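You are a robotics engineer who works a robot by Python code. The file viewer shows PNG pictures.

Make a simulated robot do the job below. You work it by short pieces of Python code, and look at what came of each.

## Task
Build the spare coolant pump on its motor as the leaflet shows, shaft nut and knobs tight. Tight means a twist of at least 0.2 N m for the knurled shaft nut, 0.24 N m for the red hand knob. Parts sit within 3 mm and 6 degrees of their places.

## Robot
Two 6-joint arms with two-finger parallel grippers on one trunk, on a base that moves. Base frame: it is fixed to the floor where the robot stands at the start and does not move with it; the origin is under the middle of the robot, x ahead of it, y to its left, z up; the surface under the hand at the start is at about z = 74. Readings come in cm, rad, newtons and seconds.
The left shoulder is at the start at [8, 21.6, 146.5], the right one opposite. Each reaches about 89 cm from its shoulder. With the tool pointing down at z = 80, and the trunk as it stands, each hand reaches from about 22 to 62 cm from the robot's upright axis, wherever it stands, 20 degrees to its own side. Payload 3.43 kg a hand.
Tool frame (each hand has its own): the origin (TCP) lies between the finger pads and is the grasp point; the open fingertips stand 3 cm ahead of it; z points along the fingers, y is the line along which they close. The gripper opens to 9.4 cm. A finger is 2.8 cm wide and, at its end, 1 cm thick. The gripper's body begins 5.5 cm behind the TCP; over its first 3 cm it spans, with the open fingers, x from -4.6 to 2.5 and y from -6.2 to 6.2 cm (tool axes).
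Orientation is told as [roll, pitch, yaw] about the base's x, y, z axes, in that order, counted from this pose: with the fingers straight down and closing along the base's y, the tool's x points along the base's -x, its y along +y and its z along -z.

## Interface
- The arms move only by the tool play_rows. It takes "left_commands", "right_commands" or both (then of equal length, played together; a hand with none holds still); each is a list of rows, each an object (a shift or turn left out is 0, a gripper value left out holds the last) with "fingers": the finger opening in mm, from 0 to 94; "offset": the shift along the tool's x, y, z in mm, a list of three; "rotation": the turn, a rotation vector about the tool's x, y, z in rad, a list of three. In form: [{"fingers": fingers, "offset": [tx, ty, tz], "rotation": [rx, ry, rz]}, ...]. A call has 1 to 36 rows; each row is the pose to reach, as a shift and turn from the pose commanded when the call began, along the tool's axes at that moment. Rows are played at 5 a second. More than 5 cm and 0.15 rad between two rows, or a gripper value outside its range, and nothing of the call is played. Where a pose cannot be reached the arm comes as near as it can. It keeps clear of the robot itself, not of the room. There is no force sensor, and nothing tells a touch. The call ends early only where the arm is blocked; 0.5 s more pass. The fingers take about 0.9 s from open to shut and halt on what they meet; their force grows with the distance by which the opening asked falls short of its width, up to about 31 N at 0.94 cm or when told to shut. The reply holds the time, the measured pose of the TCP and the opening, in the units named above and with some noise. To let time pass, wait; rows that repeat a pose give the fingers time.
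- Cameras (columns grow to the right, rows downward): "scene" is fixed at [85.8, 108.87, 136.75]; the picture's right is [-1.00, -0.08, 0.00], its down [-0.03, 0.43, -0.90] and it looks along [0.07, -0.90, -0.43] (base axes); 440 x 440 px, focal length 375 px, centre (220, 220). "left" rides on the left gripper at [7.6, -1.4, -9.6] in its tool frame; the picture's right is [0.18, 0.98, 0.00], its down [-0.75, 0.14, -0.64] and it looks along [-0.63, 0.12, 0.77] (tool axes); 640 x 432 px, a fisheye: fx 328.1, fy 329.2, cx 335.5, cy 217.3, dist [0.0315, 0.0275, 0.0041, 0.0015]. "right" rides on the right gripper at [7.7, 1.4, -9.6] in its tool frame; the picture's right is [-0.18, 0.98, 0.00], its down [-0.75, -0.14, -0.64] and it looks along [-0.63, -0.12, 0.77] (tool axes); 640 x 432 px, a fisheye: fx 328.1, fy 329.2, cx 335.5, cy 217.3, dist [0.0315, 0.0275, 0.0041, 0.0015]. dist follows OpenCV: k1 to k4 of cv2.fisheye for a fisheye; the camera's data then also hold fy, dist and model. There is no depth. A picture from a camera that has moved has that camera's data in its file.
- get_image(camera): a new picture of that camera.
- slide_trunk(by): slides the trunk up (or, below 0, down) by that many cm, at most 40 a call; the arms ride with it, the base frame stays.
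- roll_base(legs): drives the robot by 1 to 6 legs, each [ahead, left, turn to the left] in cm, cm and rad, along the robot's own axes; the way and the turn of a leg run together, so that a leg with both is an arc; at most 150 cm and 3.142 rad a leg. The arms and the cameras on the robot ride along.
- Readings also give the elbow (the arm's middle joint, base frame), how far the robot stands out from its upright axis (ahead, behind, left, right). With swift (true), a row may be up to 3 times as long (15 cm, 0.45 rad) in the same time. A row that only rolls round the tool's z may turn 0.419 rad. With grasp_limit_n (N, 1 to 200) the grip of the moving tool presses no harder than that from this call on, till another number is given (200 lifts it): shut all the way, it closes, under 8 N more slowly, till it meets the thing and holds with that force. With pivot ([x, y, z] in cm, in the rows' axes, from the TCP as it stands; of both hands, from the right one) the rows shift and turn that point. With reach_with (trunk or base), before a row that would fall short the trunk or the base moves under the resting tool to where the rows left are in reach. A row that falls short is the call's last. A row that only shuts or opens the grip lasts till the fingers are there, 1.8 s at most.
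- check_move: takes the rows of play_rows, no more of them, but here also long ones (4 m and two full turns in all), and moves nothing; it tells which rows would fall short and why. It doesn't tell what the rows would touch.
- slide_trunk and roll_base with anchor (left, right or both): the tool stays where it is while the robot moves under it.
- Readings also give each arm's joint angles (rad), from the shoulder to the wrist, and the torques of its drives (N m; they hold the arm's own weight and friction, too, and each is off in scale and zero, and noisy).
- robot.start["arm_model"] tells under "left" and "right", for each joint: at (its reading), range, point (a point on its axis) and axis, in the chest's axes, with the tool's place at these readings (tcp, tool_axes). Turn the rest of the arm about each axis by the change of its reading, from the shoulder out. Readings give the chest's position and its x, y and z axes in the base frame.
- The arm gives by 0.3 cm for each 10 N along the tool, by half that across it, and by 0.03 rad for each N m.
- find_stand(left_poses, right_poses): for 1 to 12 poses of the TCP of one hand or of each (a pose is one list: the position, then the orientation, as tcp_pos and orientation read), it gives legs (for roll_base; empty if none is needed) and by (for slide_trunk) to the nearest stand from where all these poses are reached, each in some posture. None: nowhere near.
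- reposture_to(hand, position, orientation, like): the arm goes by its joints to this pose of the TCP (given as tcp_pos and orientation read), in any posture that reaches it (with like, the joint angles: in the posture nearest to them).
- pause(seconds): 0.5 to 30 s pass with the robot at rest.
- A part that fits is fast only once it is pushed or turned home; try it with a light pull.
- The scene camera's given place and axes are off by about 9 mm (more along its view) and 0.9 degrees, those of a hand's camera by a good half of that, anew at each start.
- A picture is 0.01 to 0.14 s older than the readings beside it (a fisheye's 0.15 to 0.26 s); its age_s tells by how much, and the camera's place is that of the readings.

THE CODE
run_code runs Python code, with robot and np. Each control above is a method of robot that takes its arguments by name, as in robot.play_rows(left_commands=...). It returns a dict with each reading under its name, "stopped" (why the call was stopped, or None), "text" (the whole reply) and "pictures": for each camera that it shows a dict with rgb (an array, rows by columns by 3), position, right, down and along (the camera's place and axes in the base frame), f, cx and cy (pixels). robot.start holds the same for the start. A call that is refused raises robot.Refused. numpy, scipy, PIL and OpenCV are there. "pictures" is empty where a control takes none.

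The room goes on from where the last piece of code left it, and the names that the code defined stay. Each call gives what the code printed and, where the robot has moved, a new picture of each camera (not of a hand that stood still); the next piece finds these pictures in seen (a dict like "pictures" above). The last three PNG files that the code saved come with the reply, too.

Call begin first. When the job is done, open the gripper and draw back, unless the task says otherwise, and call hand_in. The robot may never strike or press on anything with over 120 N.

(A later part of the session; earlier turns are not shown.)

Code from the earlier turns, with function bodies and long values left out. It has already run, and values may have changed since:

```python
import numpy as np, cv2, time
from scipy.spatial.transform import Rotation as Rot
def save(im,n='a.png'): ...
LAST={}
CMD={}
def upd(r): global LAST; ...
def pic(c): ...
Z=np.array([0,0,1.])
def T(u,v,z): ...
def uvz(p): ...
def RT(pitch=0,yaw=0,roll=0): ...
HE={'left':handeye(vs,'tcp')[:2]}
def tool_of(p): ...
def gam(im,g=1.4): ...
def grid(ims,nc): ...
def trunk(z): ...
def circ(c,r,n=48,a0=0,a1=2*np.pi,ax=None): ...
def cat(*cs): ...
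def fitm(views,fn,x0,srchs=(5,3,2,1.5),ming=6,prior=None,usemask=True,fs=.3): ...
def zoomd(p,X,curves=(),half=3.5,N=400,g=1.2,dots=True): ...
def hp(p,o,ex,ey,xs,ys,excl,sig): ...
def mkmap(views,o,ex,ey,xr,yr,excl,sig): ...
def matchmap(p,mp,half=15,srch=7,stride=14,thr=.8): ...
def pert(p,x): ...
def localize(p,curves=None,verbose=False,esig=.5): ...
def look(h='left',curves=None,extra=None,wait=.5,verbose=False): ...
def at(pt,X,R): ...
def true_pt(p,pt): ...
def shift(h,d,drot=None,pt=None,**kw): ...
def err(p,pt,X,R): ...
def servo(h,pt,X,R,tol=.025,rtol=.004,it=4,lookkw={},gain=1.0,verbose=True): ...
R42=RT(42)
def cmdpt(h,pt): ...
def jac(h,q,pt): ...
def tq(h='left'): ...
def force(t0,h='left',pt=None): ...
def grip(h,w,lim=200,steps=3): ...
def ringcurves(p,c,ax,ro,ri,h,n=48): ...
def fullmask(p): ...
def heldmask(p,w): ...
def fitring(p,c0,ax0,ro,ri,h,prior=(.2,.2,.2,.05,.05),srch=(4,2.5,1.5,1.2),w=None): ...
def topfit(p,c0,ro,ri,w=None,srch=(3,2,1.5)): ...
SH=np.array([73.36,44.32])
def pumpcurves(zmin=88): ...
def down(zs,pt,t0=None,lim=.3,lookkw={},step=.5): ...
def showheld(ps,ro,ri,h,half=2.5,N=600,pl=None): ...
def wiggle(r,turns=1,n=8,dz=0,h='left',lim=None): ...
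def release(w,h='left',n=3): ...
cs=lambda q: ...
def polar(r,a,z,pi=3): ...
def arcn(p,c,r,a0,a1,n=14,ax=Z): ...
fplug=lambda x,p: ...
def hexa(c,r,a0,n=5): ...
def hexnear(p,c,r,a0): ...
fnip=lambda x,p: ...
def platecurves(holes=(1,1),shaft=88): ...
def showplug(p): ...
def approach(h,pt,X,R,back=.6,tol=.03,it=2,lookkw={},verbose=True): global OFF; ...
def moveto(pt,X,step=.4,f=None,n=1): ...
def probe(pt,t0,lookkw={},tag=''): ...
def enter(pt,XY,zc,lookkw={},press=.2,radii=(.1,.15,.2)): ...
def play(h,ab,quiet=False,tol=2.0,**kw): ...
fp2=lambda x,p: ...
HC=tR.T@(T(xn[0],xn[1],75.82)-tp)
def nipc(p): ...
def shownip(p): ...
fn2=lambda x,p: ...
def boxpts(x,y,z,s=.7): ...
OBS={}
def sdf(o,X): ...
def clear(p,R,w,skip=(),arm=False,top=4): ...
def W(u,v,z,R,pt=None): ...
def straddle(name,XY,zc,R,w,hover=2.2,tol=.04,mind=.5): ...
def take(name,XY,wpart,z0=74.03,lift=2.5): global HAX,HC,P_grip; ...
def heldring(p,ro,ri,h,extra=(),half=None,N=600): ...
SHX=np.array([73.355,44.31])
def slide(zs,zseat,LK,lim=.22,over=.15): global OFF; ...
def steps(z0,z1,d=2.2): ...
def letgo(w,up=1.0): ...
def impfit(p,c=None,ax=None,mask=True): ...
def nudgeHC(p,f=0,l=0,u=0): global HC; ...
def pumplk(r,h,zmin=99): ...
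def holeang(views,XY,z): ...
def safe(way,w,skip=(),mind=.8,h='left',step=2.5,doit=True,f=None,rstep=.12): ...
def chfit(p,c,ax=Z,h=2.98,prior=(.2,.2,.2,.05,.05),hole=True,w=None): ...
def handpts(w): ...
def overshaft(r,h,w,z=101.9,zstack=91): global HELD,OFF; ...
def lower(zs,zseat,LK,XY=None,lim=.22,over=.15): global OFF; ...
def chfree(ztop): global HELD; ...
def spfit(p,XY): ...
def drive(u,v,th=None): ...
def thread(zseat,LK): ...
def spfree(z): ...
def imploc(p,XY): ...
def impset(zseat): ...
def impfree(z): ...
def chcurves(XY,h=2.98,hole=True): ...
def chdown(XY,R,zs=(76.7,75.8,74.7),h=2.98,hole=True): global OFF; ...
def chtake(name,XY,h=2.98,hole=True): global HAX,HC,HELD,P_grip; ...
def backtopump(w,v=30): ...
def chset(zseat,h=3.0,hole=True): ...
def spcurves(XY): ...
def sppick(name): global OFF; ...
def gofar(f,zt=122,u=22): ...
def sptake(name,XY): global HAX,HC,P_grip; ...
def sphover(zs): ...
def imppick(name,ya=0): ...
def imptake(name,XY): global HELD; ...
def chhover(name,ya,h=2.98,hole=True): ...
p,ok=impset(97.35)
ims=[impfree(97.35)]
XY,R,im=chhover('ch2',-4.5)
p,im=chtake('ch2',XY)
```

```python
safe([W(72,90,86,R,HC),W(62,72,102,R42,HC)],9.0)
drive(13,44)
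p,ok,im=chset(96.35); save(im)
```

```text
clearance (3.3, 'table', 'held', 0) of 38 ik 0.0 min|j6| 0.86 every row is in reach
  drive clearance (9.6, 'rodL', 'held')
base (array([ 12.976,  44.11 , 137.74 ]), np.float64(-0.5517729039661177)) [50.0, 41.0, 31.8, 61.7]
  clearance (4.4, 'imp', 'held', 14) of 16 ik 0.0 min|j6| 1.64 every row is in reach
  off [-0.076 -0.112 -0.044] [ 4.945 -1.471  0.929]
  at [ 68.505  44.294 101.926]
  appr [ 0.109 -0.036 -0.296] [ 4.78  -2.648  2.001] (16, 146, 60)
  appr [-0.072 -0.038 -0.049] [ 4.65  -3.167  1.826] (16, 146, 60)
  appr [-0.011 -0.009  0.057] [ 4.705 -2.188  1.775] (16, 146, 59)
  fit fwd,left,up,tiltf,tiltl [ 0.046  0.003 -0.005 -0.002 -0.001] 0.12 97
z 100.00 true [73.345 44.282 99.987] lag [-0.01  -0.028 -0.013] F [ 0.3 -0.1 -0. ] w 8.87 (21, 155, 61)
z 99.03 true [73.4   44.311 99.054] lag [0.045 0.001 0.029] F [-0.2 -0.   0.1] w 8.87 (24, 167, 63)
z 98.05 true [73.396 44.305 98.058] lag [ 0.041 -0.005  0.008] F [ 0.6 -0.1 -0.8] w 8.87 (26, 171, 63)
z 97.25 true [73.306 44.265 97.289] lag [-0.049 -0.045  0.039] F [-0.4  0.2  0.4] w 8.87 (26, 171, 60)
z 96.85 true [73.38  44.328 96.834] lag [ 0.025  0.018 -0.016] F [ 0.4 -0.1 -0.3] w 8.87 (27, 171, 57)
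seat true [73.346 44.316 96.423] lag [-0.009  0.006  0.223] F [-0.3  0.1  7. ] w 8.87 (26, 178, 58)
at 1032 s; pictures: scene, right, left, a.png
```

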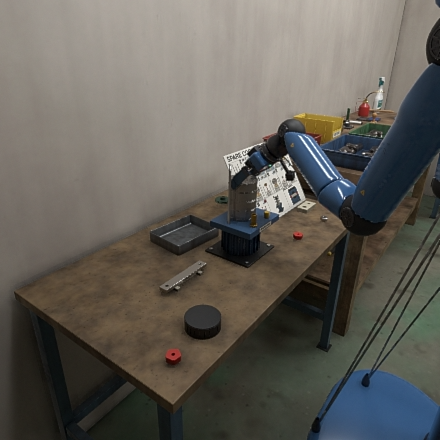

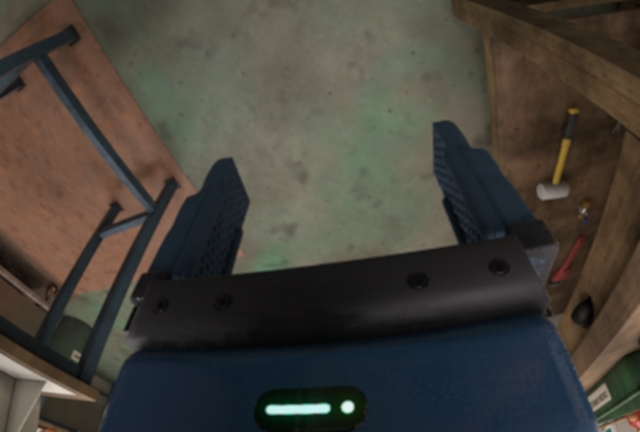

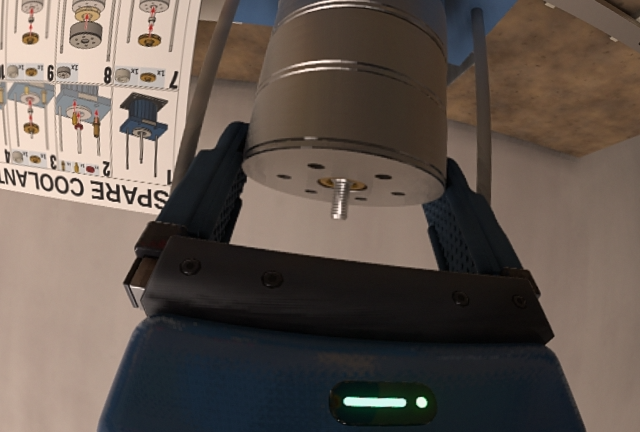

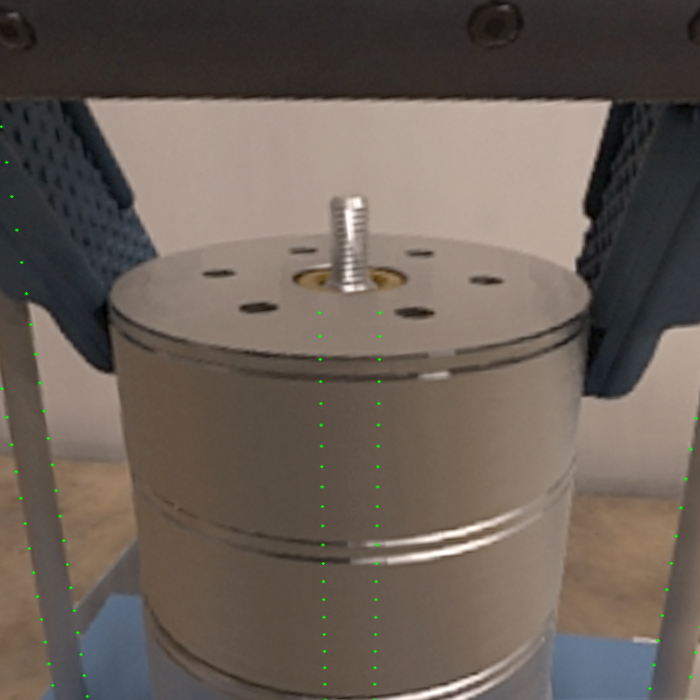

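```python
OBS.pop('imp',None)
ims=[chfree(99.35)]
safe([W(60,45,102,R42)],9.4,f=40)
drive(11,10)
RV=RT(0)
TIP=np.array([0,.12,2.97])
def WV(u,v,z,ya=0): R=RT(0,ya); return (at(TIP,T(u,v,z),R),R)
XY=np.array([59.815,5.007])
safe([W(58,9,88,RT(20)),WV(*XY,79)],4.0,('nut',))
p=look(verbose=True)
print(fitm([p],lambda x,p:cat(circ(T(x[0],x[1],75.72),x[2]),circ(T(x[0],x[1],75.72),x[3],24)),[*XY,1.34,.44],(3,2,1.5)))
ims.append(zoomd(p,T(*XY,75),[circ(T(*XY,75.72),1.34,24)],2.5,700)); save(grid(ims,2))
print(LAST['left_joint angles'])
```

```text
clearance (3.2, 'rodL', 'tip', 0) of 8 ik 0.0 min|j6| 1.63 every row is in reach
  fit fwd,left,up,tiltf,tiltl [ 0.061 -0.02   0.02   0.011  0.004] 0.16 102
  clearance (8.7, 'stack', 'tip', 4) of 5 ik 0.0 min|j6| 1.69 every row is in reach
  drive clearance (8.2, 'stack', 'tip')
base (array([ 10.91 ,  10.236, 137.87 ]), np.float64(-0.5551861060709821)) [48.9, 40.5, 32.6, 61.8]
  clearance (7.5, 'holder', 'tip', 25) of 26 ik 0.0 min|j6| 1.58 every row is in reach
loc (114, 0, 0) d [-0.031 -0.027 -0.025] [ 2.01  -0.211  0.787] sd [0.01  0.013 0.01 ] res 0.17364451559224392
(array([59.791,  4.985,  1.353,  0.443]), np.float64(0.2810635275177371), 72)
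[-0.581, 0.377, 0.0, 1.213, -0.002, -1.587, 0.586]
at 1047 s; pictures: scene, right, left, a.png
```

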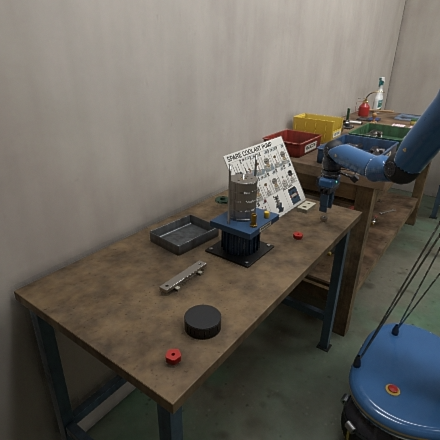

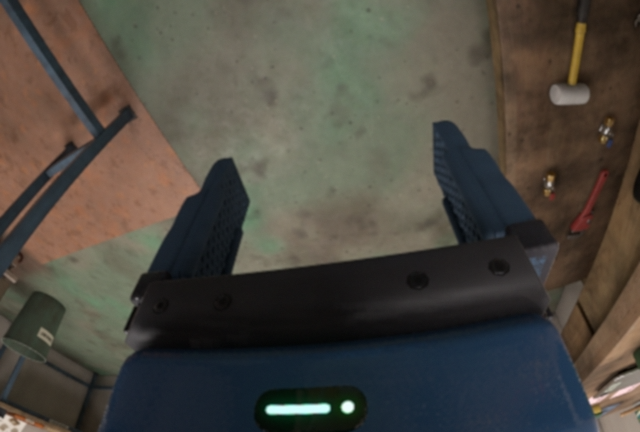

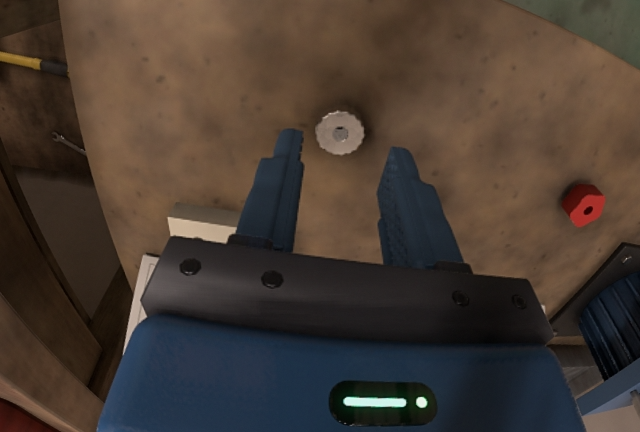

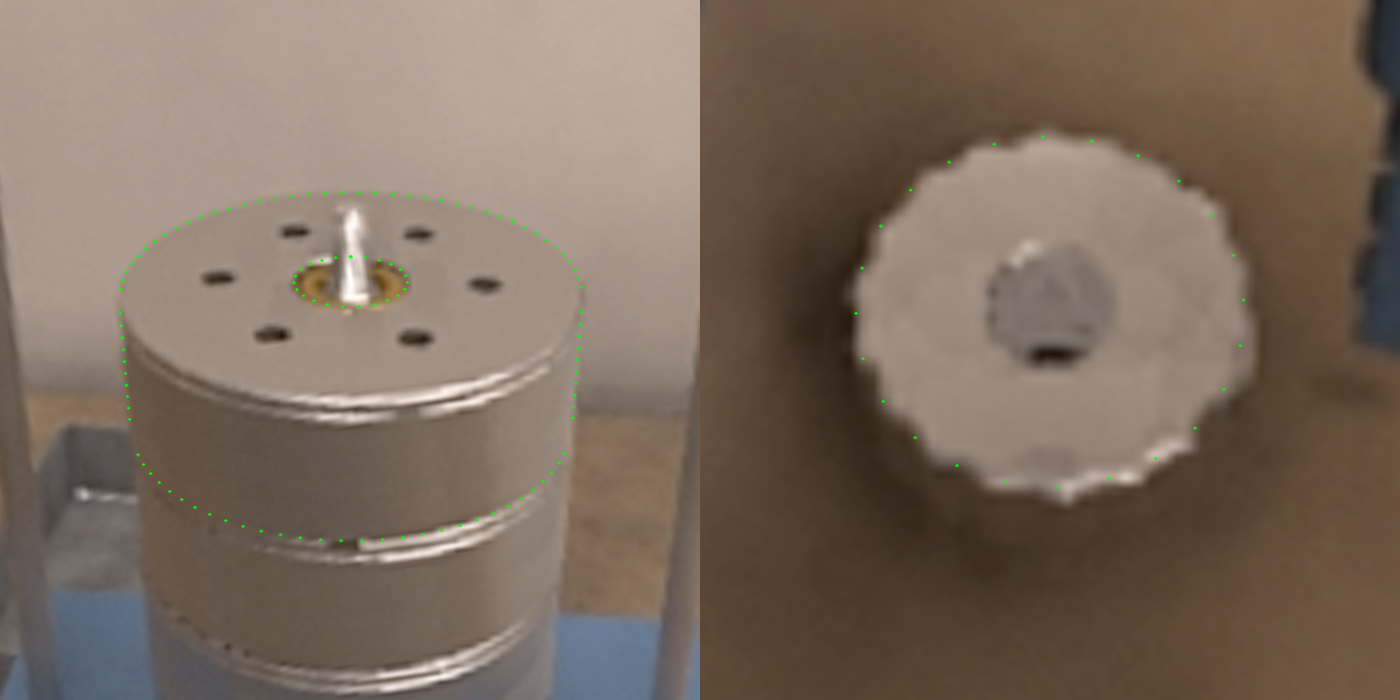

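```python
def rollrows(y0,y1,pos,pt,dz=0,step=20,f=None):
    n=max(1,int(np.ceil(abs(y1-y0)/step))); out=[]
    for i in range(1,n+1):
        R=RT(0,y0+(y1-y0)*i/n); out.append((pos+Z*dz*i/n-R@pt,R,f))
    return out
pos=CMD['left'][0].copy(); cur=0; RS=[]
for ya in(45,90,130,90,0,-45,-90,-135,-190,-90,0):
    play('left',rollrows(cur,ya,pos,np.zeros(3)),quiet=True); cur=ya
    p=look(); tp,tR=tool_of(p); RS.append((tp,tR,p['npts'])); print(ya,uvz(tp-pos),uvz(Rot.from_matrix(tR@RT(0,ya).T).as_rotvec())*1000,p['npts'],tq()[-1],LAST['left_joint angles'])
# point at z=2.2 that stays put
A=np.vstack([np.c_[R[:2,:2],-np.eye(2)] for t,R,n in RS]); b=np.concatenate([-(t+R[:,2]*2.2)[:2] for t,R,n in RS])
x=np.linalg.lstsq(A,b,rcond=None)[0]; print(x[:2],(A@x-b).round(3))
```

```text
45 [ 0.036  0.082 -0.095] [ 3.693 -3.308 -1.453] (57, 31, 0) -0.04 [-0.581, 0.38, 0.0, 1.208, -0.003, -1.588, 1.367]
90 [ 0.143  0.188 -0.05 ] [-2.831 -4.388  3.075] (52, 104, 0) -0.09 [-0.578, 0.38, 0.0, 1.21, 0.0, -1.587, 2.154]
130 [ 0.144  0.225 -0.043] [-0.055 -2.694 -0.206] (95, 5, 0) -0.09 [-0.579, 0.382, 0.0, 1.208, 0.0, -1.588, 2.848]
90 [ 0.168  0.154 -0.151] [-0.574 -3.041  0.566] (54, 103, 0) -0.02 [-0.579, 0.384, 0.0, 1.203, 0.0, -1.585, 2.152]
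0 [ 0.05   0.027 -0.091] [-3.611 -0.547  0.235] (115, 0, 0) -0.03 [-0.579, 0.382, 0.0, 1.206, 0.002, -1.585, 0.581]
-45 [-0.025  0.074 -0.11 ] [-3.224  1.859  2.625] (60, 23, 0) -0.01 [-0.578, 0.384, 0.0, 1.204, 0.003, -1.587, -0.202]
-90 [-0.013  0.092 -0.08 ] [ 2.783 -1.529 -2.513] (50, 23, 0) -0.03 [-0.581, 0.386, 0.0, 1.201, -0.002, -1.588, -0.991]
-135 [-0.02   0.195 -0.09 ] [ 2.53  -1.011 -0.449] (48, 10, 0) 0.01 [-0.581, 0.386, 0.0, 1.199, -0.002, -1.588, -1.775]
-190 [ 0.105  0.249 -0.088] [ 4.239 -0.876  2.55 ] (118, 0, 0) 0.02 [-0.581, 0.384, 0.0, 1.203, -0.003, -1.587, -2.73]
-90 [-0.074  0.106 -0.157] [ 0.408  0.899 -1.238] (49, 24, 0) -0.09 [-0.581, 0.386, 0.0, 1.201, 0.0, -1.587, -0.99]
0 [ 0.08   0.031 -0.09 ] [1.404 2.476 1.814] (116, 0, 0) -0.06 [-0.579, 0.387, 0.0, 1.199, 0.0, -1.588, 0.583]
[0.007 0.102] [-0.065  0.061  0.015  0.031  0.026 -0.001  0.019 -0.005 -0.018 -0.011 -0.011  0.012  0.014 -0.051  0.001 -0.009  0.045 -0.009 -0.037 -0.008  0.01  -0.01 ]
at 1065 s; pictures: scene
```

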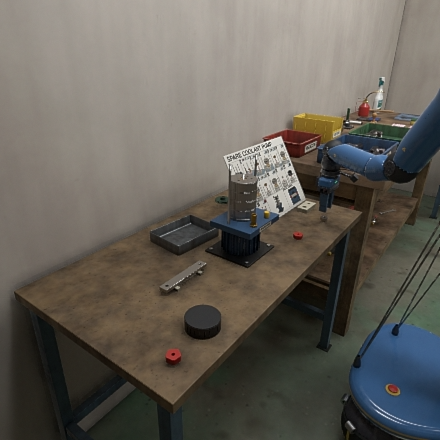

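```python
HE['left']=(HE['left'][0]-np.array([.007,.11,0]),HE['left'][1])
CORNER=np.array([1.355,0,2.97]); TIP=np.array([0,0,2.97])
XY=np.array([59.805,4.995])
p=look(); OFF=true_pt(p,TIP)-cmdpt('left',TIP); moveto(TIP,T(*XY,76.5),step=.8)
p=look(); OFF=true_pt(p,TIP)-cmdpt('left',TIP); moveto(TIP,T(*XY,74.33),step=.5)
p=approach('left',TIP,T(*XY,74.33),RV,tol=.025,it=3); P_before=p
def nutfit(p,c,w=None):
    q=dict(p); q['mask']=heldmask(p,w or LAST['left_gripper_width'])
    fn=lambda x,p:cat(circ(c+T(x[0],x[1],0),1.345,48),circ(c+T(x[0],x[1],0),.44,32))
    x,e,k=fitm([q],fn,[0,0],(3,2,1.5)); print('  nut off',x,round(e,2),k); return x
x0=nutfit(p,T(*XY,75.72))
grip('left',27.5); p=look(); P_grip=p; x1=nutfit(p,T(*XY,75.72))
tp,tR=tool_of(p); HC=tR.T@(T(*(XY+x1-x0),74.03)-tp); HAX=tR.T@Z; print(HC,HAX)
shift('left',Z*3,step=.6); OBS.pop('nut'); p=look(); c=true_pt(p,HC); nutfit(p,c+Z*1.69)
save(grid([zoomd(P_grip,T(*XY,75),[circ(T(*XY,75.72),1.34,24)],2.5,700),zoomd(p,c+Z,[circ(c+Z*1.69,1.34,24)],2.5,700)],2))
```

```text
appr [0.004 0.067 0.041] [-1.733 -2.471 -1.134] (35, 0, 0)
  appr [ 0.017  0.036 -0.005] [-1.965 -2.476 -1.286] (37, 0, 0)
  appr [ 0.033 -0.004  0.004] [-1.705 -2.667 -0.859] (38, 0, 0)
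  appr [-0.006  0.029  0.009] [-1.898 -2.259 -1.116] (37, 0, 0)
  nut off [ 0.01  -0.046] 0.43 78
width 2.56
  nut off [0.023 0.013] 0.58 53
[-0.048  0.027  3.257] [ 0.003  0.003 -1.   ]
  nut off [ 0.038 -0.046] 0.41 56
at 1078 s; pictures: scene, left, a.png
```

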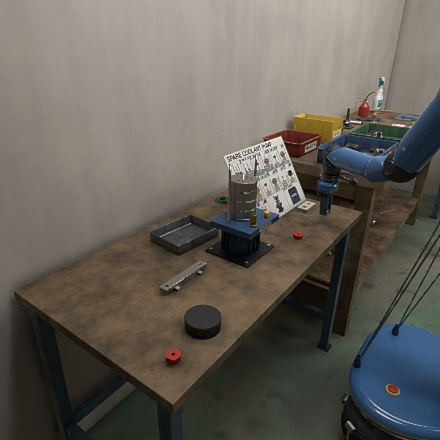

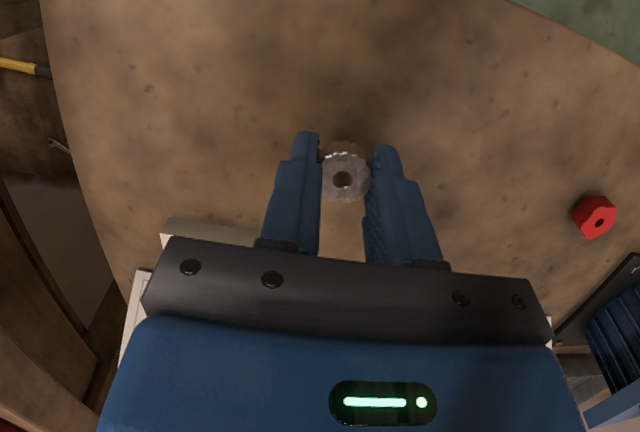

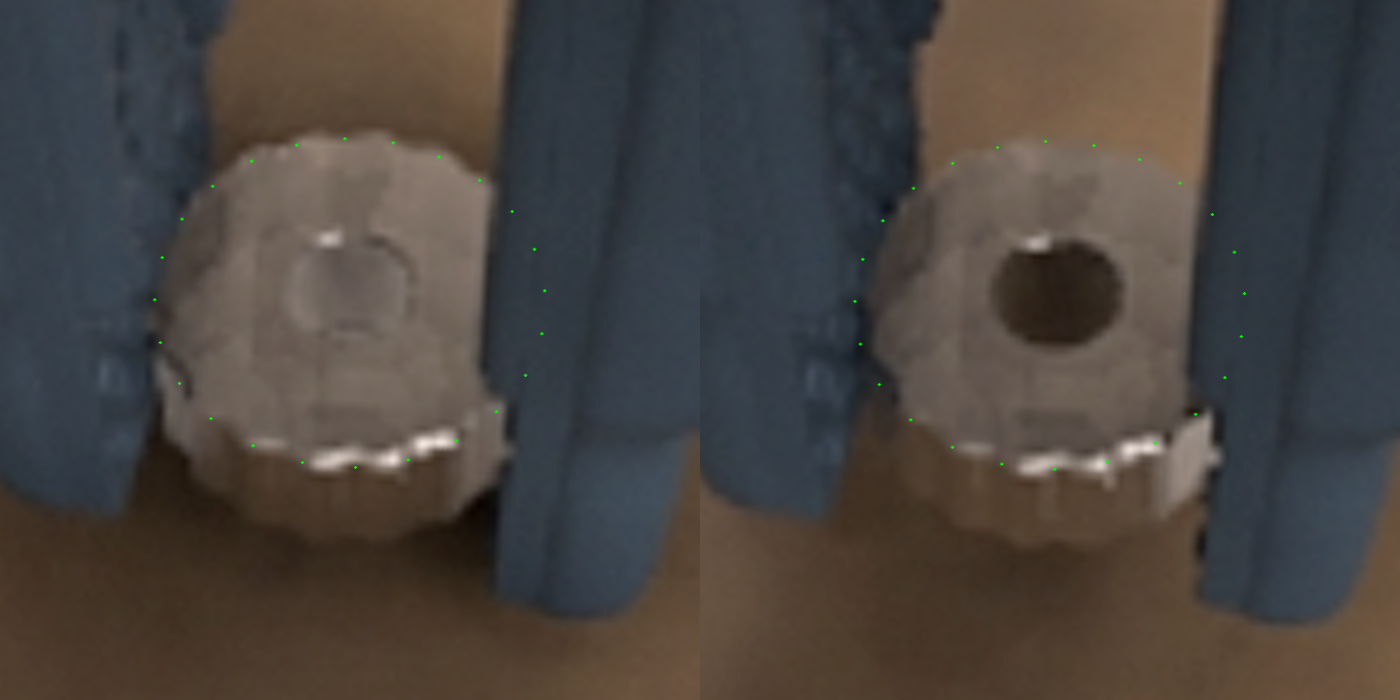

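```python
HC=np.array([-.05,0,3.257]); HAX=np.array([0,0,-1.])
safe([WV(60,10,84)],2.7)
trunk(150.3)
safe([WV(62,30,99),WV(68,42,102),WV(71,44.3,103),WV(*SH,103)],2.7,mind=.7)
LK=dict(curves=pumpcurves(99))
p=look(verbose=True,**LK); e,w=err(p,HC,T(*SHX,103),RV); print(uvz(e),uvz(w),LAST['left_joint angles'])
q=dict(p); q['mask']=heldmask(p,2.7)
print(fitm([q],lambda x,p:circ(T(x[0],x[1],99.37),4.47,90),[*SHX],(3,2,1.5)))
shift('left',e-Z*1.3,step=.4)
p=approach('left',HC,T(*SHX,101.6),RV,lookkw=LK,tol=.03,back=.5)
save(zoomd(p,T(*SH,101),[circ(T(*SHX,99.37),4.47,60),pumpcurves(99)(p)],7,900,1.3))
```

```text
clearance (7.2, 'holder', 'tip', 0) of 9 ik 0.0 min|j6| 1.56 every row is in reach
base (array([ 11.088,  10.252, 150.18 ]), np.float64(-0.5551861060709821))
  clearance (2.1, 'shaft', 'tip', 39) of 42 ik 0.0 min|j6| 1.79 every row is in reach
loc (153, 323, 94) d [-0.236  0.114  0.085] [-1.052  0.458 -1.138] sd [0.008 0.007 0.004] res 0.09356657243301925
[ 0.055 -0.119  0.27 ] [0.002 0.007 0.001] [0.232, 0.609, 0.0, 1.197, 0.003, -1.799, -0.229]
(array([73.394, 44.308]), np.float64(0.3040118274970762), 59)
  appr [-0.113 -0.025 -0.113] [2.254 6.364 0.907] (152, 314, 93)
  appr [ 0.023  0.026 -0.067] [2.374 6.242 0.983] (152, 316, 93)
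at 1090 s; pictures: scene, right, left, a.png
```

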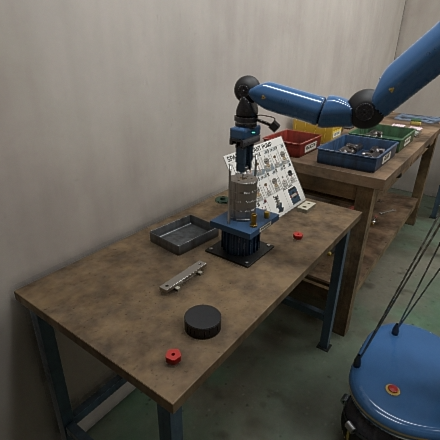

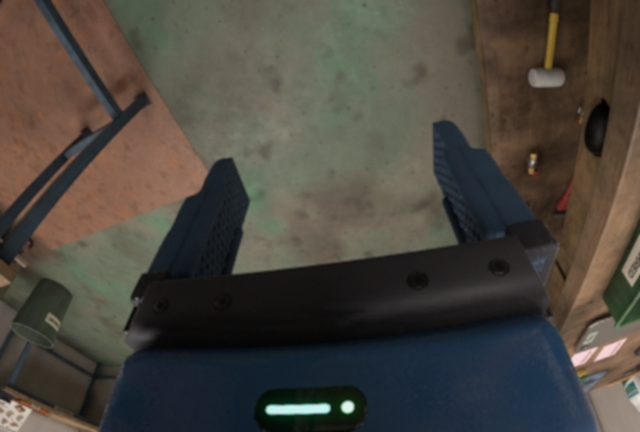

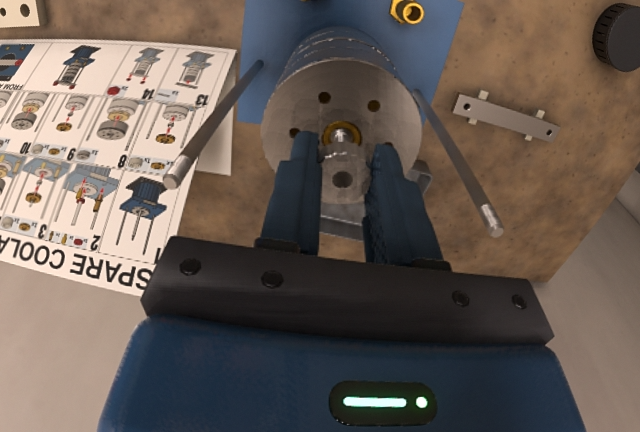

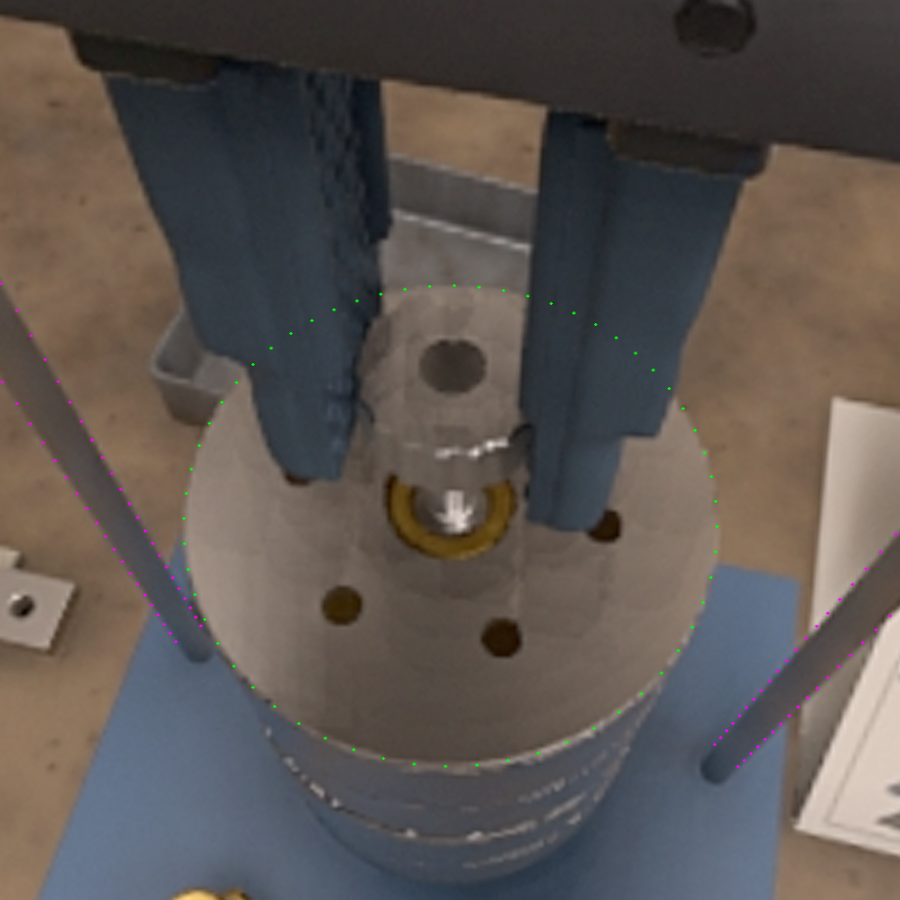

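```python
shift('left',Z*.5,drot=T(.0015,.005,0),pt=HC)
moveto(HC,T(*SHX,101.5),step=.25)
p=approach('left',HC,T(*SHX,101.5),RV,lookkw=LK,tol=.025,back=.5)
t0=tq()
for z in(101.2,101.0,100.8,100.6,100.4,100.2,100.0,99.8):
    moveto(HC,T(*SHX,z),step=.2); p,lag,F=probe(HC,t0,LK,'z %.1f'%z)
    if lag[2]>.17: break
wiggle(.1,2); p,lag,F=probe(HC,t0,LK,'wiggle')
save(zoomd(p,T(*SH,101),[circ(T(*SHX,99.37),4.47,60)],4,800,1.3))
```

```text
appr [0.034 0.04  0.015] [ 1.125 -2.363  0.833] (153, 312, 92)
  appr [ 0.019 -0.042 -0.041] [ 1.112 -2.205  0.84 ] (155, 307, 91)
  appr [0.014 0.008 0.043] [ 1.218 -2.468  0.91 ] (152, 309, 93)
z 101.2 true [ 73.312  44.384 101.186] lag [-0.043  0.074 -0.014] F [ 0.1 -0.   0.5] w 2.59 (155, 305, 93)
z 101.0 true [ 73.341  44.384 101.03 ] lag [-0.014  0.074  0.03 ] F [ 0.1 -0.1  0.3] w 2.59 (153, 300, 94)
z 100.8 true [ 73.355  44.38  100.818] lag [-0.     0.07   0.018] F [-0.2 -0.4  1.4] w 2.59 (155, 296, 91)
z 100.6 true [ 73.36   44.374 100.593] lag [ 0.005  0.064 -0.007] F [-0.5 -0.4  0.9] w 2.59 (154, 296, 94)
z 100.4 true [ 73.361  44.369 100.428] lag [0.006 0.059 0.028] F [-0.5 -0.   0.8] w 2.59 (156, 293, 91)
z 100.2 true [ 73.356  44.367 100.192] lag [ 0.001  0.057 -0.008] F [-0.6  0.1  0.5] w 2.59 (154, 294, 92)
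z 100.0 true [73.358 44.368 99.96 ] lag [ 0.003  0.058 -0.04 ] F [-0.5  0.   0.8] w 2.59 (154, 286, 91)
z 99.8 true [73.301 44.33  99.762] lag [-0.054  0.02  -0.038] F [-1.3 -0.3 -0.5] w 2.53 (150, 286, 91)
wiggle true [73.3   44.327 99.757] lag [-0.055  0.017 -0.043] F [-2.3 -0.7 -1.2] w 2.53 (148, 286, 91)
at 1107 s; pictures: scene, left, a.png
```

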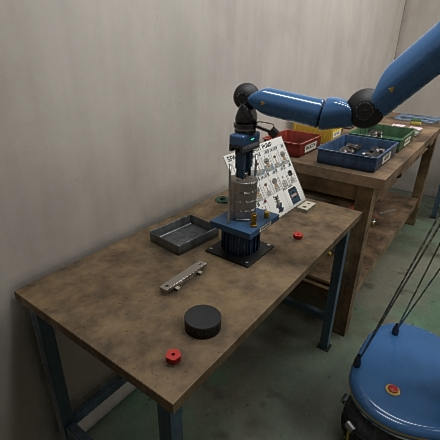

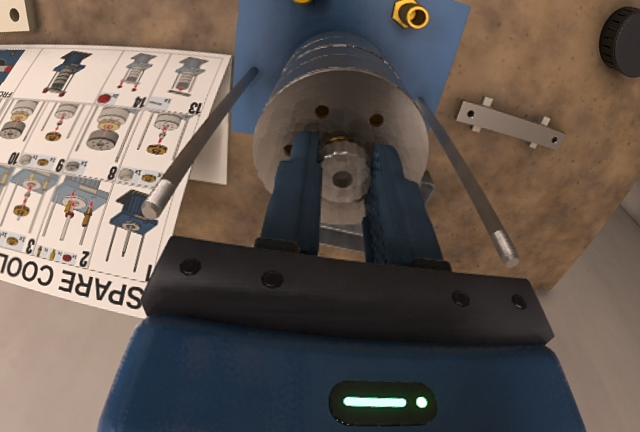

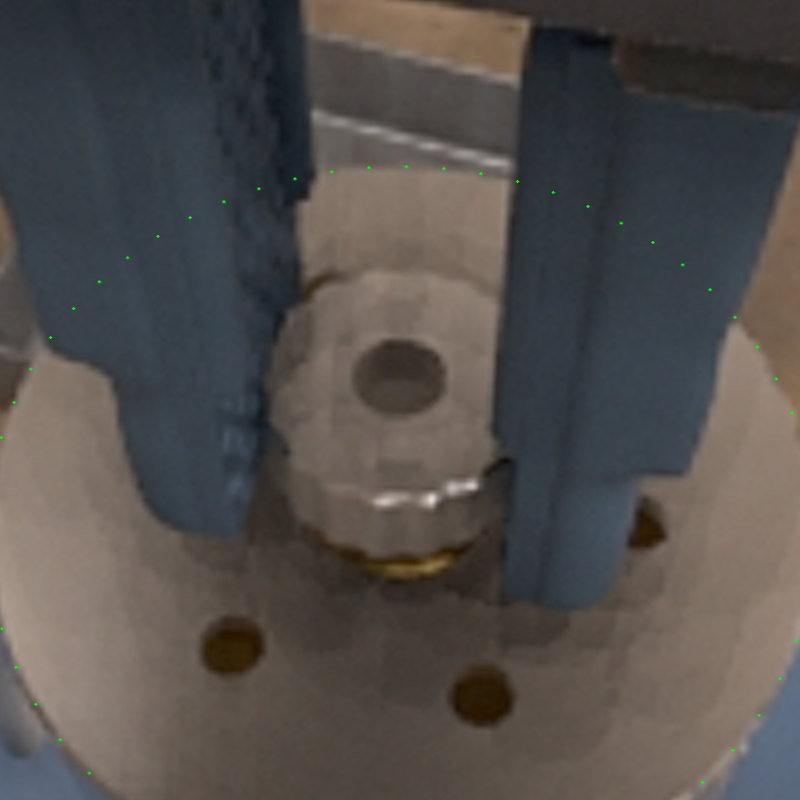

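```python
NXY=np.array([73.32,44.32])
for z in(99.65,99.5):
    moveto(HC,T(*NXY,z),step=.2); p,lag,F=probe(HC,t0,LK,'z %.2f'%z); print(tq())
    if lag[2]>.12: break
```

```text
z 99.65 true [73.304 44.329 99.758] lag [-0.016  0.009  0.108] F [-1.  -0.1  4.1] w 2.53 (147, 286, 91)
[-0.44 19.15 -0.5   7.23 -0.03  0.31 -0.04]
z 99.50 true [73.299 44.325 99.758] lag [-0.021  0.005  0.258] F [-2.1 -0.9  5.4] w 2.53 (149, 286, 91)
[ 0.06 19.79 -0.59  6.53 -0.13  0.58 -0.04]
at 1109 s; pictures: scene
```

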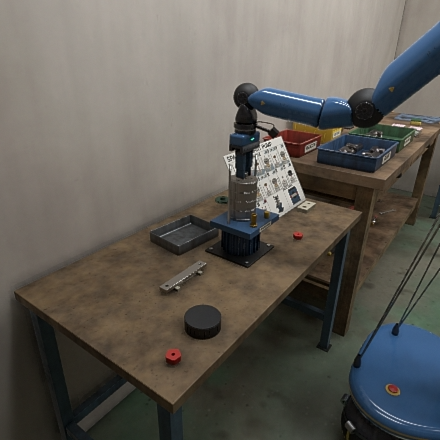

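```python
YAW=0.
def axisrows(y1,dz=0,step=15,f=None):
    """pure roll about the commanded tool axis; y1 in degrees (bench yaw)"""
    global YAW
    q,Q=CMD['left']; n=max(1,int(np.ceil(abs(y1-YAW)/step))); d=np.radians(y1-YAW); YAW=y1
    return [(q+Z*dz*i/n,Q@Rot.from_rotvec([0,0,-d*i/n]).as_matrix(),f) for i in range(1,n+1)]
def turn(y1,dz=0,step=15,pt=None,lk=True):
    play('left',axisrows(y1,dz,step),quiet=True); t1=tq()
    p=look(**LK) if lk else None
    if p is None: upd(robot.pause(seconds=.5))
    s='yaw %.0f tq7 %.2f %.2f w %.2f j7 %.3f'%(y1,t1[-1],tq()[-1],LAST['left_gripper_width'],LAST['left_joint angles'][-1])
    if p is not None: print(s,'true',uvz(true_pt(p,HC*[0,0,1])),'cmdz %.2f'%(cmdpt('left',HC)[2]+OFF[2]),'F',force(t0,pt=HC).round(1),p['npts'])
    else: print(s)
    return p
moveto(HC*[0,0,1],T(*NXY,99.6),step=.2)
for y in(-50,-100,-150): p=turn(y,-.017)
save(zoomd(p,T(*SH,101),[circ(T(*SHX,99.37),4.47,60)],4,800,1.3))
```

```text
yaw -50 tq7 -0.04 -0.07 w 2.53 j7 -1.096 true [73.337 44.414 99.713] cmdz 99.58 F [-0.4  0.5  4.1] (190, 30, 72)
yaw -100 tq7 -0.05 -0.10 w 2.53 j7 -1.972 true [73.379 44.375 99.734] cmdz 99.57 F [-0.6  0.2  4.3] (93, 0, 29)
yaw -150 tq7 -0.09 -0.09 w 2.53 j7 -2.843 true [73.409 44.361 99.689] cmdz 99.55 F [1.3 1.2 4.4] (102, 72, 49)
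at 1114 s; pictures: scene, left, a.png
```

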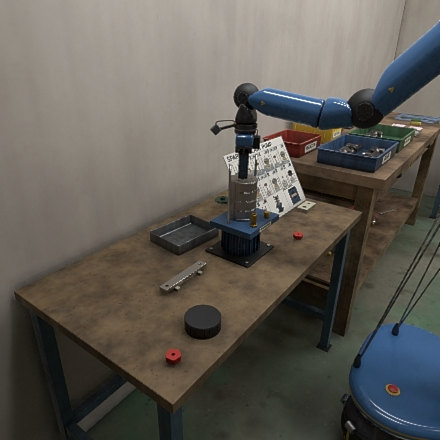

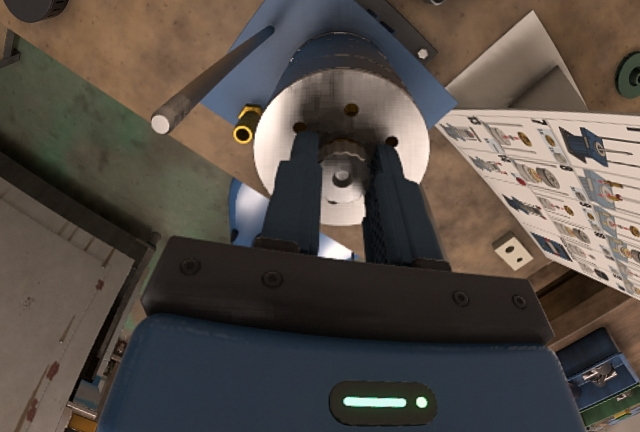

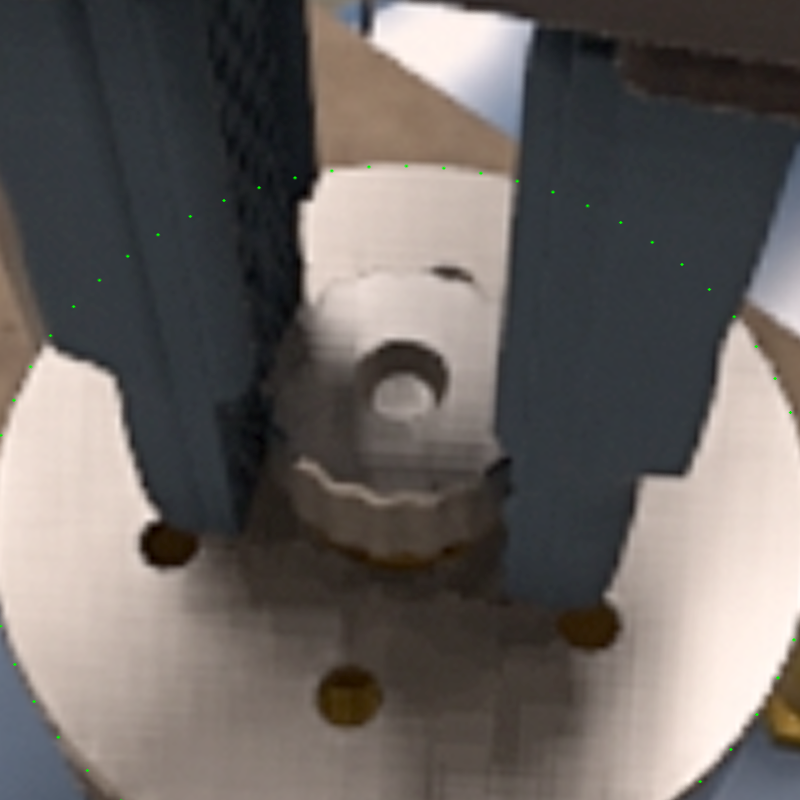

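```python
def regrip(y1,wopen,wpart,ztip=None,XY=None):
    global t0,OFF
    q,Q=CMD['left']; play('left',[(q,Q,f) for f in(wpart+2,wopen,wopen,wopen)],quiet=True)
    rows=axisrows(y1,step=22,f=wopen); play('left',rows,quiet=True)
    p=look(**LK); c=true_pt(p,TIP); e=T(*XY,ztip)-c; print('  regrip err',uvz(e),p['npts'],'tq7',tq()[-1])
    if np.abs(uvz(e)).max()>.06:
        assert np.linalg.norm(e)<.6
        q,Q=CMD['left']; play('left',[(q+e+Z*.4,Q,None)]*2+[(q+e,Q,None)],quiet=True); p=look(**LK); c=true_pt(p,TIP); print('  now',uvz(c))
    OFF=c-cmdpt('left',TIP); t0=tq()
    grip('left',wpart)
    return p
def run(yend,chunk,pitch=.125,lim=.2,lkevery=3):
    i=0
    while YAW>yend+.01:
        y=max(yend,YAW-chunk); i+=1
        p=turn(y,-(YAW-y)/360*pitch,lk=(i%lkevery==0 or y==yend))
        if tq()[-1]<-lim: print('TORQUE'); return False
    return True
shift('left',Z*.13)
NXY=np.array([73.345,44.335])
p=regrip(175,40,27.5,99.85,NXY)
run(-150,46)
```

```text
regrip err [-0.041  0.082 -0.081] (205, 25, 94) tq7 -0.1
  now [73.357 44.421 99.877]
width 2.67
yaw 129 tq7 -0.09 -0.09 w 2.55 j7 2.021
yaw 83 tq7 -0.14 -0.03 w 2.55 j7 1.216
yaw 37 tq7 -0.09 -0.07 w 2.55 j7 0.414 true [73.295 44.337 99.515] cmdz 99.54 F [ 1.5 -2.2  0.3] (131, 45, 48)
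yaw -9 tq7 -0.12 -0.08 w 2.55 j7 -0.389
yaw -55 tq7 -0.07 -0.08 w 2.55 j7 -1.190
yaw -101 tq7 -0.08 -0.06 w 2.55 j7 -1.997 true [73.353 44.306 99.463] cmdz 99.49 F [ 0.2 -3.5 -1.4] (92, 0, 25)
yaw -147 tq7 -0.08 -0.10 w 2.55 j7 -2.793
yaw -150 tq7 -0.10 -0.07 w 2.55 j7 -2.847 true [73.319 44.305 99.424] cmdz 99.48 F [-0.3 -3.5 -0.3] (100, 71, 48)
at 1137 s; pictures: scene
```

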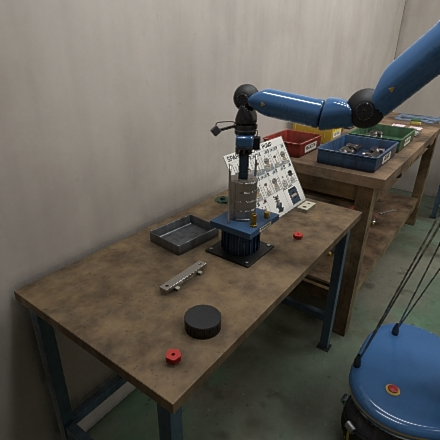

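```python
shift('left',T(0,-.05,.1))
NXY=np.array([73.335,44.315])
p=regrip(175,40,27.5,99.8,NXY)
done=not run(-150,20,pitch=.15,lim=.17,lkevery=5)
```

```text
regrip err [ 0.004  0.005 -0.038] (206, 25, 95) tq7 -0.13
width 2.64
yaw 155 tq7 -0.07 -0.03 w 2.54 j7 2.478
yaw 135 tq7 -0.11 -0.05 w 2.54 j7 2.129
yaw 115 tq7 -0.08 0.01 w 2.54 j7 1.784
yaw 95 tq7 -0.12 -0.07 w 2.54 j7 1.431
yaw 75 tq7 -0.10 -0.02 w 2.54 j7 1.086 true [73.358 44.344 99.551] cmdz 99.51 F [2.1 1.4 0.8] (99, 0, 23)
yaw 55 tq7 -0.11 -0.10 w 2.54 j7 0.733
yaw 35 tq7 -0.08 -0.10 w 2.54 j7 0.384
yaw 15 tq7 -0.12 -0.08 w 2.54 j7 0.038
yaw -5 tq7 -0.10 -0.14 w 2.54 j7 -0.311
yaw -25 tq7 -0.12 -0.07 w 2.54 j7 -0.658 true [73.386 44.298 99.51 ] cmdz 99.47 F [ 1.7 -1.9  0.2] (220, 173, 87)
yaw -45 tq7 -0.09 -0.05 w 2.54 j7 -1.011
yaw -65 tq7 -0.11 -0.11 w 2.54 j7 -1.363
yaw -85 tq7 -0.08 -0.11 w 2.54 j7 -1.709
yaw -105 tq7 -0.13 -0.11 w 2.54 j7 -2.059
yaw -125 tq7 -0.07 -0.06 w 2.54 j7 -2.407 true [73.288 44.283 99.456] cmdz 99.43 F [-0.  -3.1  2.2] (39, 86, 39)
yaw -145 tq7 -0.09 -0.06 w 2.54 j7 -2.756
yaw -150 tq7 -0.09 -0.04 w 2.54 j7 -2.841 true [73.294 44.294 99.469] cmdz 99.42 F [-0.4 -2.9  2.2] (98, 71, 48)
at 1166 s; pictures: scene
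```

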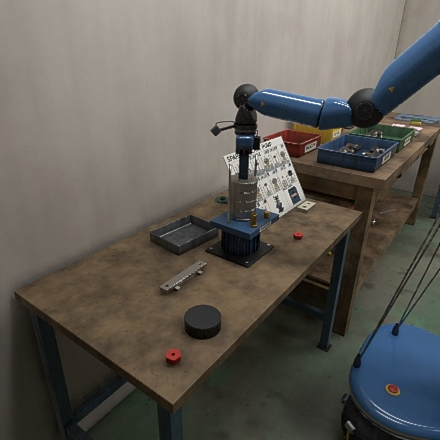

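```python
shift('left',T(0,-.04,.06))
NXY=np.array([73.335,44.31])
p=regrip(175,40,27.5,99.8,NXY)
def nuttop(p):
    q=dict(p); q['mask']=heldmask(p,4.0)
    fn=lambda x,p:cat(circ(T(*NXY,x[0]),1.345,48),circ(T(*NXY,x[0]),.44,32))
    x,e,k=fitm([q],fn,[101.15],(3,2,1.5)); print('  nut top',x,round(e,2),k); return zoomd(p,T(*NXY,100.5),[fn(x,p)],2.5,600)
save(nuttop(p))
done=not run(-150,15,pitch=.125,lim=.19,lkevery=6)
```

```text
regrip err [-0.06  -0.01   0.034] (203, 23, 95) tq7 -0.07
  now [73.269 44.336 99.816]
width 2.65
  nut top [101.109] 0.73 68
yaw 160 tq7 -0.09 -0.06 w 2.58 j7 2.567
yaw 145 tq7 -0.12 -0.01 w 2.58 j7 2.307
yaw 130 tq7 -0.06 -0.02 w 2.58 j7 2.047
yaw 115 tq7 -0.08 -0.04 w 2.58 j7 1.780
yaw 100 tq7 -0.06 -0.01 w 2.58 j7 1.522
yaw 85 tq7 -0.12 0.01 w 2.58 j7 1.258 true [73.378 44.336 99.434] cmdz 99.50 F [1.8 2.  1.7] (72, 0, 29)
yaw 70 tq7 -0.14 -0.13 w 2.58 j7 1.000
yaw 55 tq7 -0.05 -0.12 w 2.58 j7 0.735
yaw 40 tq7 -0.05 -0.07 w 2.58 j7 0.475
yaw 25 tq7 -0.06 -0.06 w 2.58 j7 0.215
yaw 10 tq7 -0.03 -0.10 w 2.58 j7 -0.052
yaw -5 tq7 -0.08 -0.10 w 2.58 j7 -0.312 true [73.384 44.321 99.398] cmdz 99.47 F [3.1 0.4 3. ] (172, 296, 93)
yaw -20 tq7 -0.06 -0.08 w 2.58 j7 -0.572
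yaw -35 tq7 -0.07 -0.12 w 2.58 j7 -0.834
yaw -50 tq7 -0.09 -0.07 w 2.58 j7 -1.094
yaw -65 tq7 -0.04 -0.06 w 2.58 j7 -1.358
yaw -80 tq7 -0.08 -0.07 w 2.58 j7 -1.620
yaw -95 tq7 -0.09 -0.09 w 2.58 j7 -1.880 true [73.375 44.262 99.349] cmdz 99.44 F [ 3.  -2.1  2.3] (106, 0, 33)
yaw -110 tq7 -0.10 -0.05 w 2.58 j7 -2.147
yaw -125 tq7 -0.08 -0.07 w 2.58 j7 -2.403
yaw -140 tq7 -0.03 -0.08 w 2.58 j7 -2.663
yaw -150 tq7 -0.11 -0.08 w 2.58 j7 -2.841 true [73.298 44.296 99.33 ] cmdz 99.42 F [ 1.6 -0.7  3.2] (98, 70, 48)
at 1199 s; pictures: scene, a.png
```

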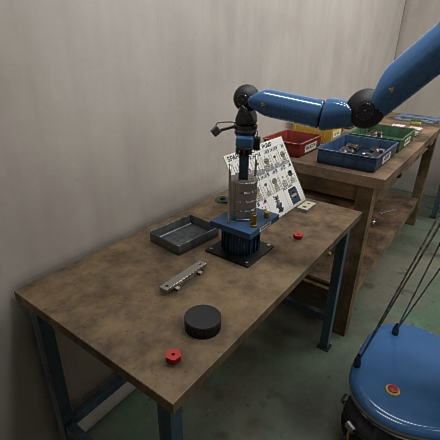

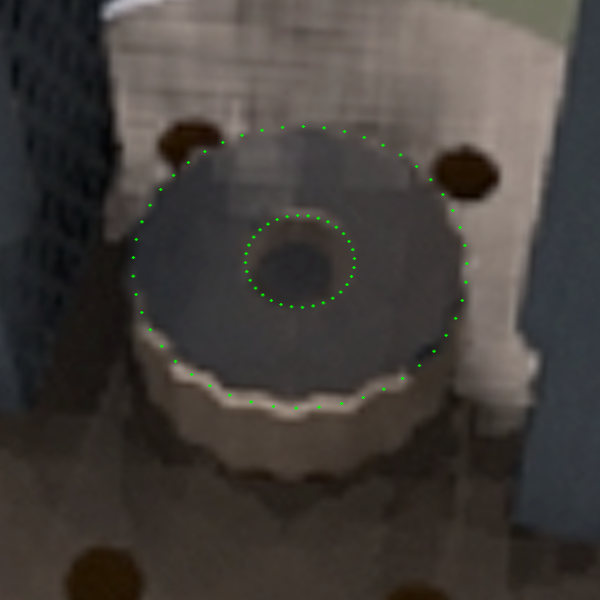

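```python
shift('left',T(0,0,.1))
p=regrip(175,40,27.5,99.8,NXY)
save(nuttop(p))
done=not run(-150,15,pitch=.125,lim=.19,lkevery=6)
```

```text
regrip err [-0.071 -0.006  0.167] (207, 24, 95) tq7 -0.04
  now [73.285 44.337 99.796]
width 2.66
  nut top [100.97] 0.45 67
yaw 160 tq7 -0.08 0.04 w 2.53 j7 2.569
yaw 145 tq7 -0.09 -0.05 w 2.53 j7 2.307
yaw 130 tq7 -0.04 -0.10 w 2.53 j7 2.044
yaw 115 tq7 -0.10 -0.08 w 2.53 j7 1.782
yaw 100 tq7 -0.07 -0.09 w 2.53 j7 1.518
yaw 85 tq7 -0.12 -0.06 w 2.53 j7 1.260 true [73.354 44.395 99.42 ] cmdz 99.48 F [2.8 0.2 1.1] (70, 0, 24)
yaw 70 tq7 -0.08 -0.11 w 2.53 j7 0.997
yaw 55 tq7 -0.14 -0.12 w 2.53 j7 0.738
yaw 40 tq7 -0.11 -0.13 w 2.53 j7 0.476
yaw 25 tq7 -0.08 -0.04 w 2.53 j7 0.213
yaw 10 tq7 -0.11 -0.09 w 2.53 j7 -0.051
yaw -5 tq7 -0.15 -0.06 w 2.53 j7 -0.312 true [73.415 44.323 99.398] cmdz 99.45 F [ 6.  -0.4 -0.2] (175, 296, 96)
yaw -20 tq7 -0.11 -0.13 w 2.53 j7 -0.579
yaw -35 tq7 -0.17 -0.11 w 2.53 j7 -0.836
yaw -50 tq7 -0.18 -0.10 w 2.53 j7 -1.103
yaw -65 tq7 -0.16 -0.11 w 2.53 j7 -1.360
yaw -80 tq7 -0.18 -0.10 w 2.53 j7 -1.620
yaw -95 tq7 -0.17 -0.13 w 2.53 j7 -1.880 true [73.374 44.23  99.363] cmdz 99.42 F [ 2.2 -2.6  0.6] (106, 0, 30)
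yaw -110 tq7 -0.18 -0.17 w 2.53 j7 -2.142
yaw -125 tq7 -0.19 -0.12 w 2.53 j7 -2.407
yaw -140 tq7 -0.25 -0.09 w 2.53 j7 -2.669
yaw -150 tq7 -0.23 -0.16 w 2.53 j7 -2.843 true [73.288 44.279 99.343] cmdz 99.40 F [ 1.3 -1.7  2.3] (95, 69, 48)
at 1231 s; pictures: scene, a.png
```

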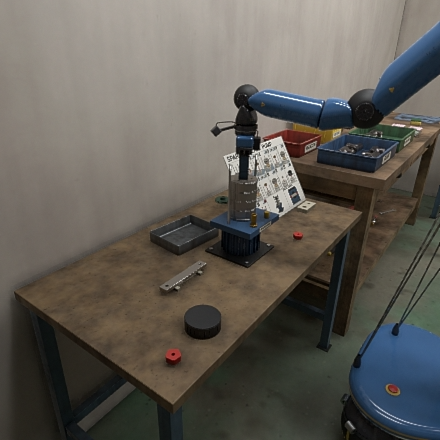

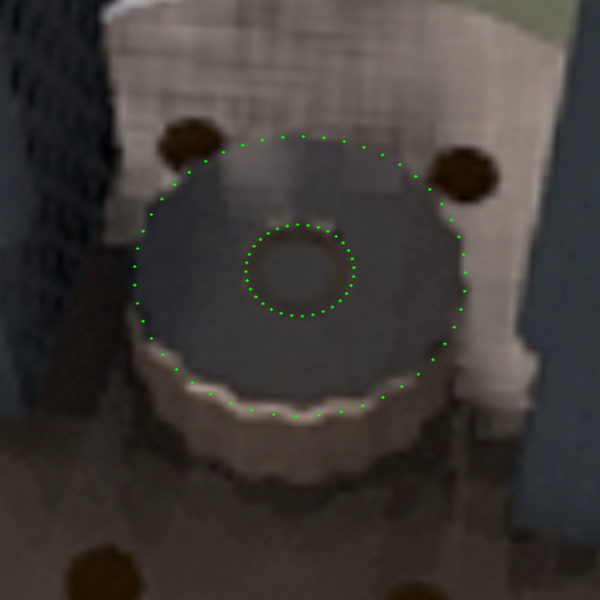

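```python
shift('left',T(0,0,.1))
p=regrip(175,40,27.5,99.8,NXY)
nuttop(p)
def tighten(yend,chunk,lim,n=2):
    hist=[]; fr=[]
    while YAW>yend+.01:
        y=max(yend,YAW-chunk); play('left',axisrows(y,-(YAW-y)/360*.1,step=chunk/2),quiet=True); a=tq()[-1]
        upd(robot.pause(seconds=.5)); fr.append(pic('left')['rgb'][130:230,295:395]); hist.append(a)
        print('yaw %.0f tq7 %.2f %.2f w %.2f j7 %.3f'%(y,a,tq()[-1],LAST['left_gripper_width'],LAST['left_joint angles'][-1]))
        if len(hist)>=n and np.mean(hist[-n:])<-lim: break
    return grid([gam(cv2.resize(f,None,fx=3,fy=3,interpolation=cv2.INTER_CUBIC),1.3) for f in fr],6)
save(tighten(-50,15,.38))
```

```text
regrip err [ 0.033 -0.018  0.074] (204, 23, 95) tq7 -0.1
  now [73.337 44.324 99.773]
width 2.68
  nut top [100.884] 0.5 59
yaw 160 tq7 -0.11 -0.09 w 2.59 j7 2.569
yaw 145 tq7 -0.24 -0.15 w 2.59 j7 2.313
yaw 130 tq7 -0.55 -0.50 w 2.60 j7 2.059
at 1245 s; pictures: scene, left, a.png
```

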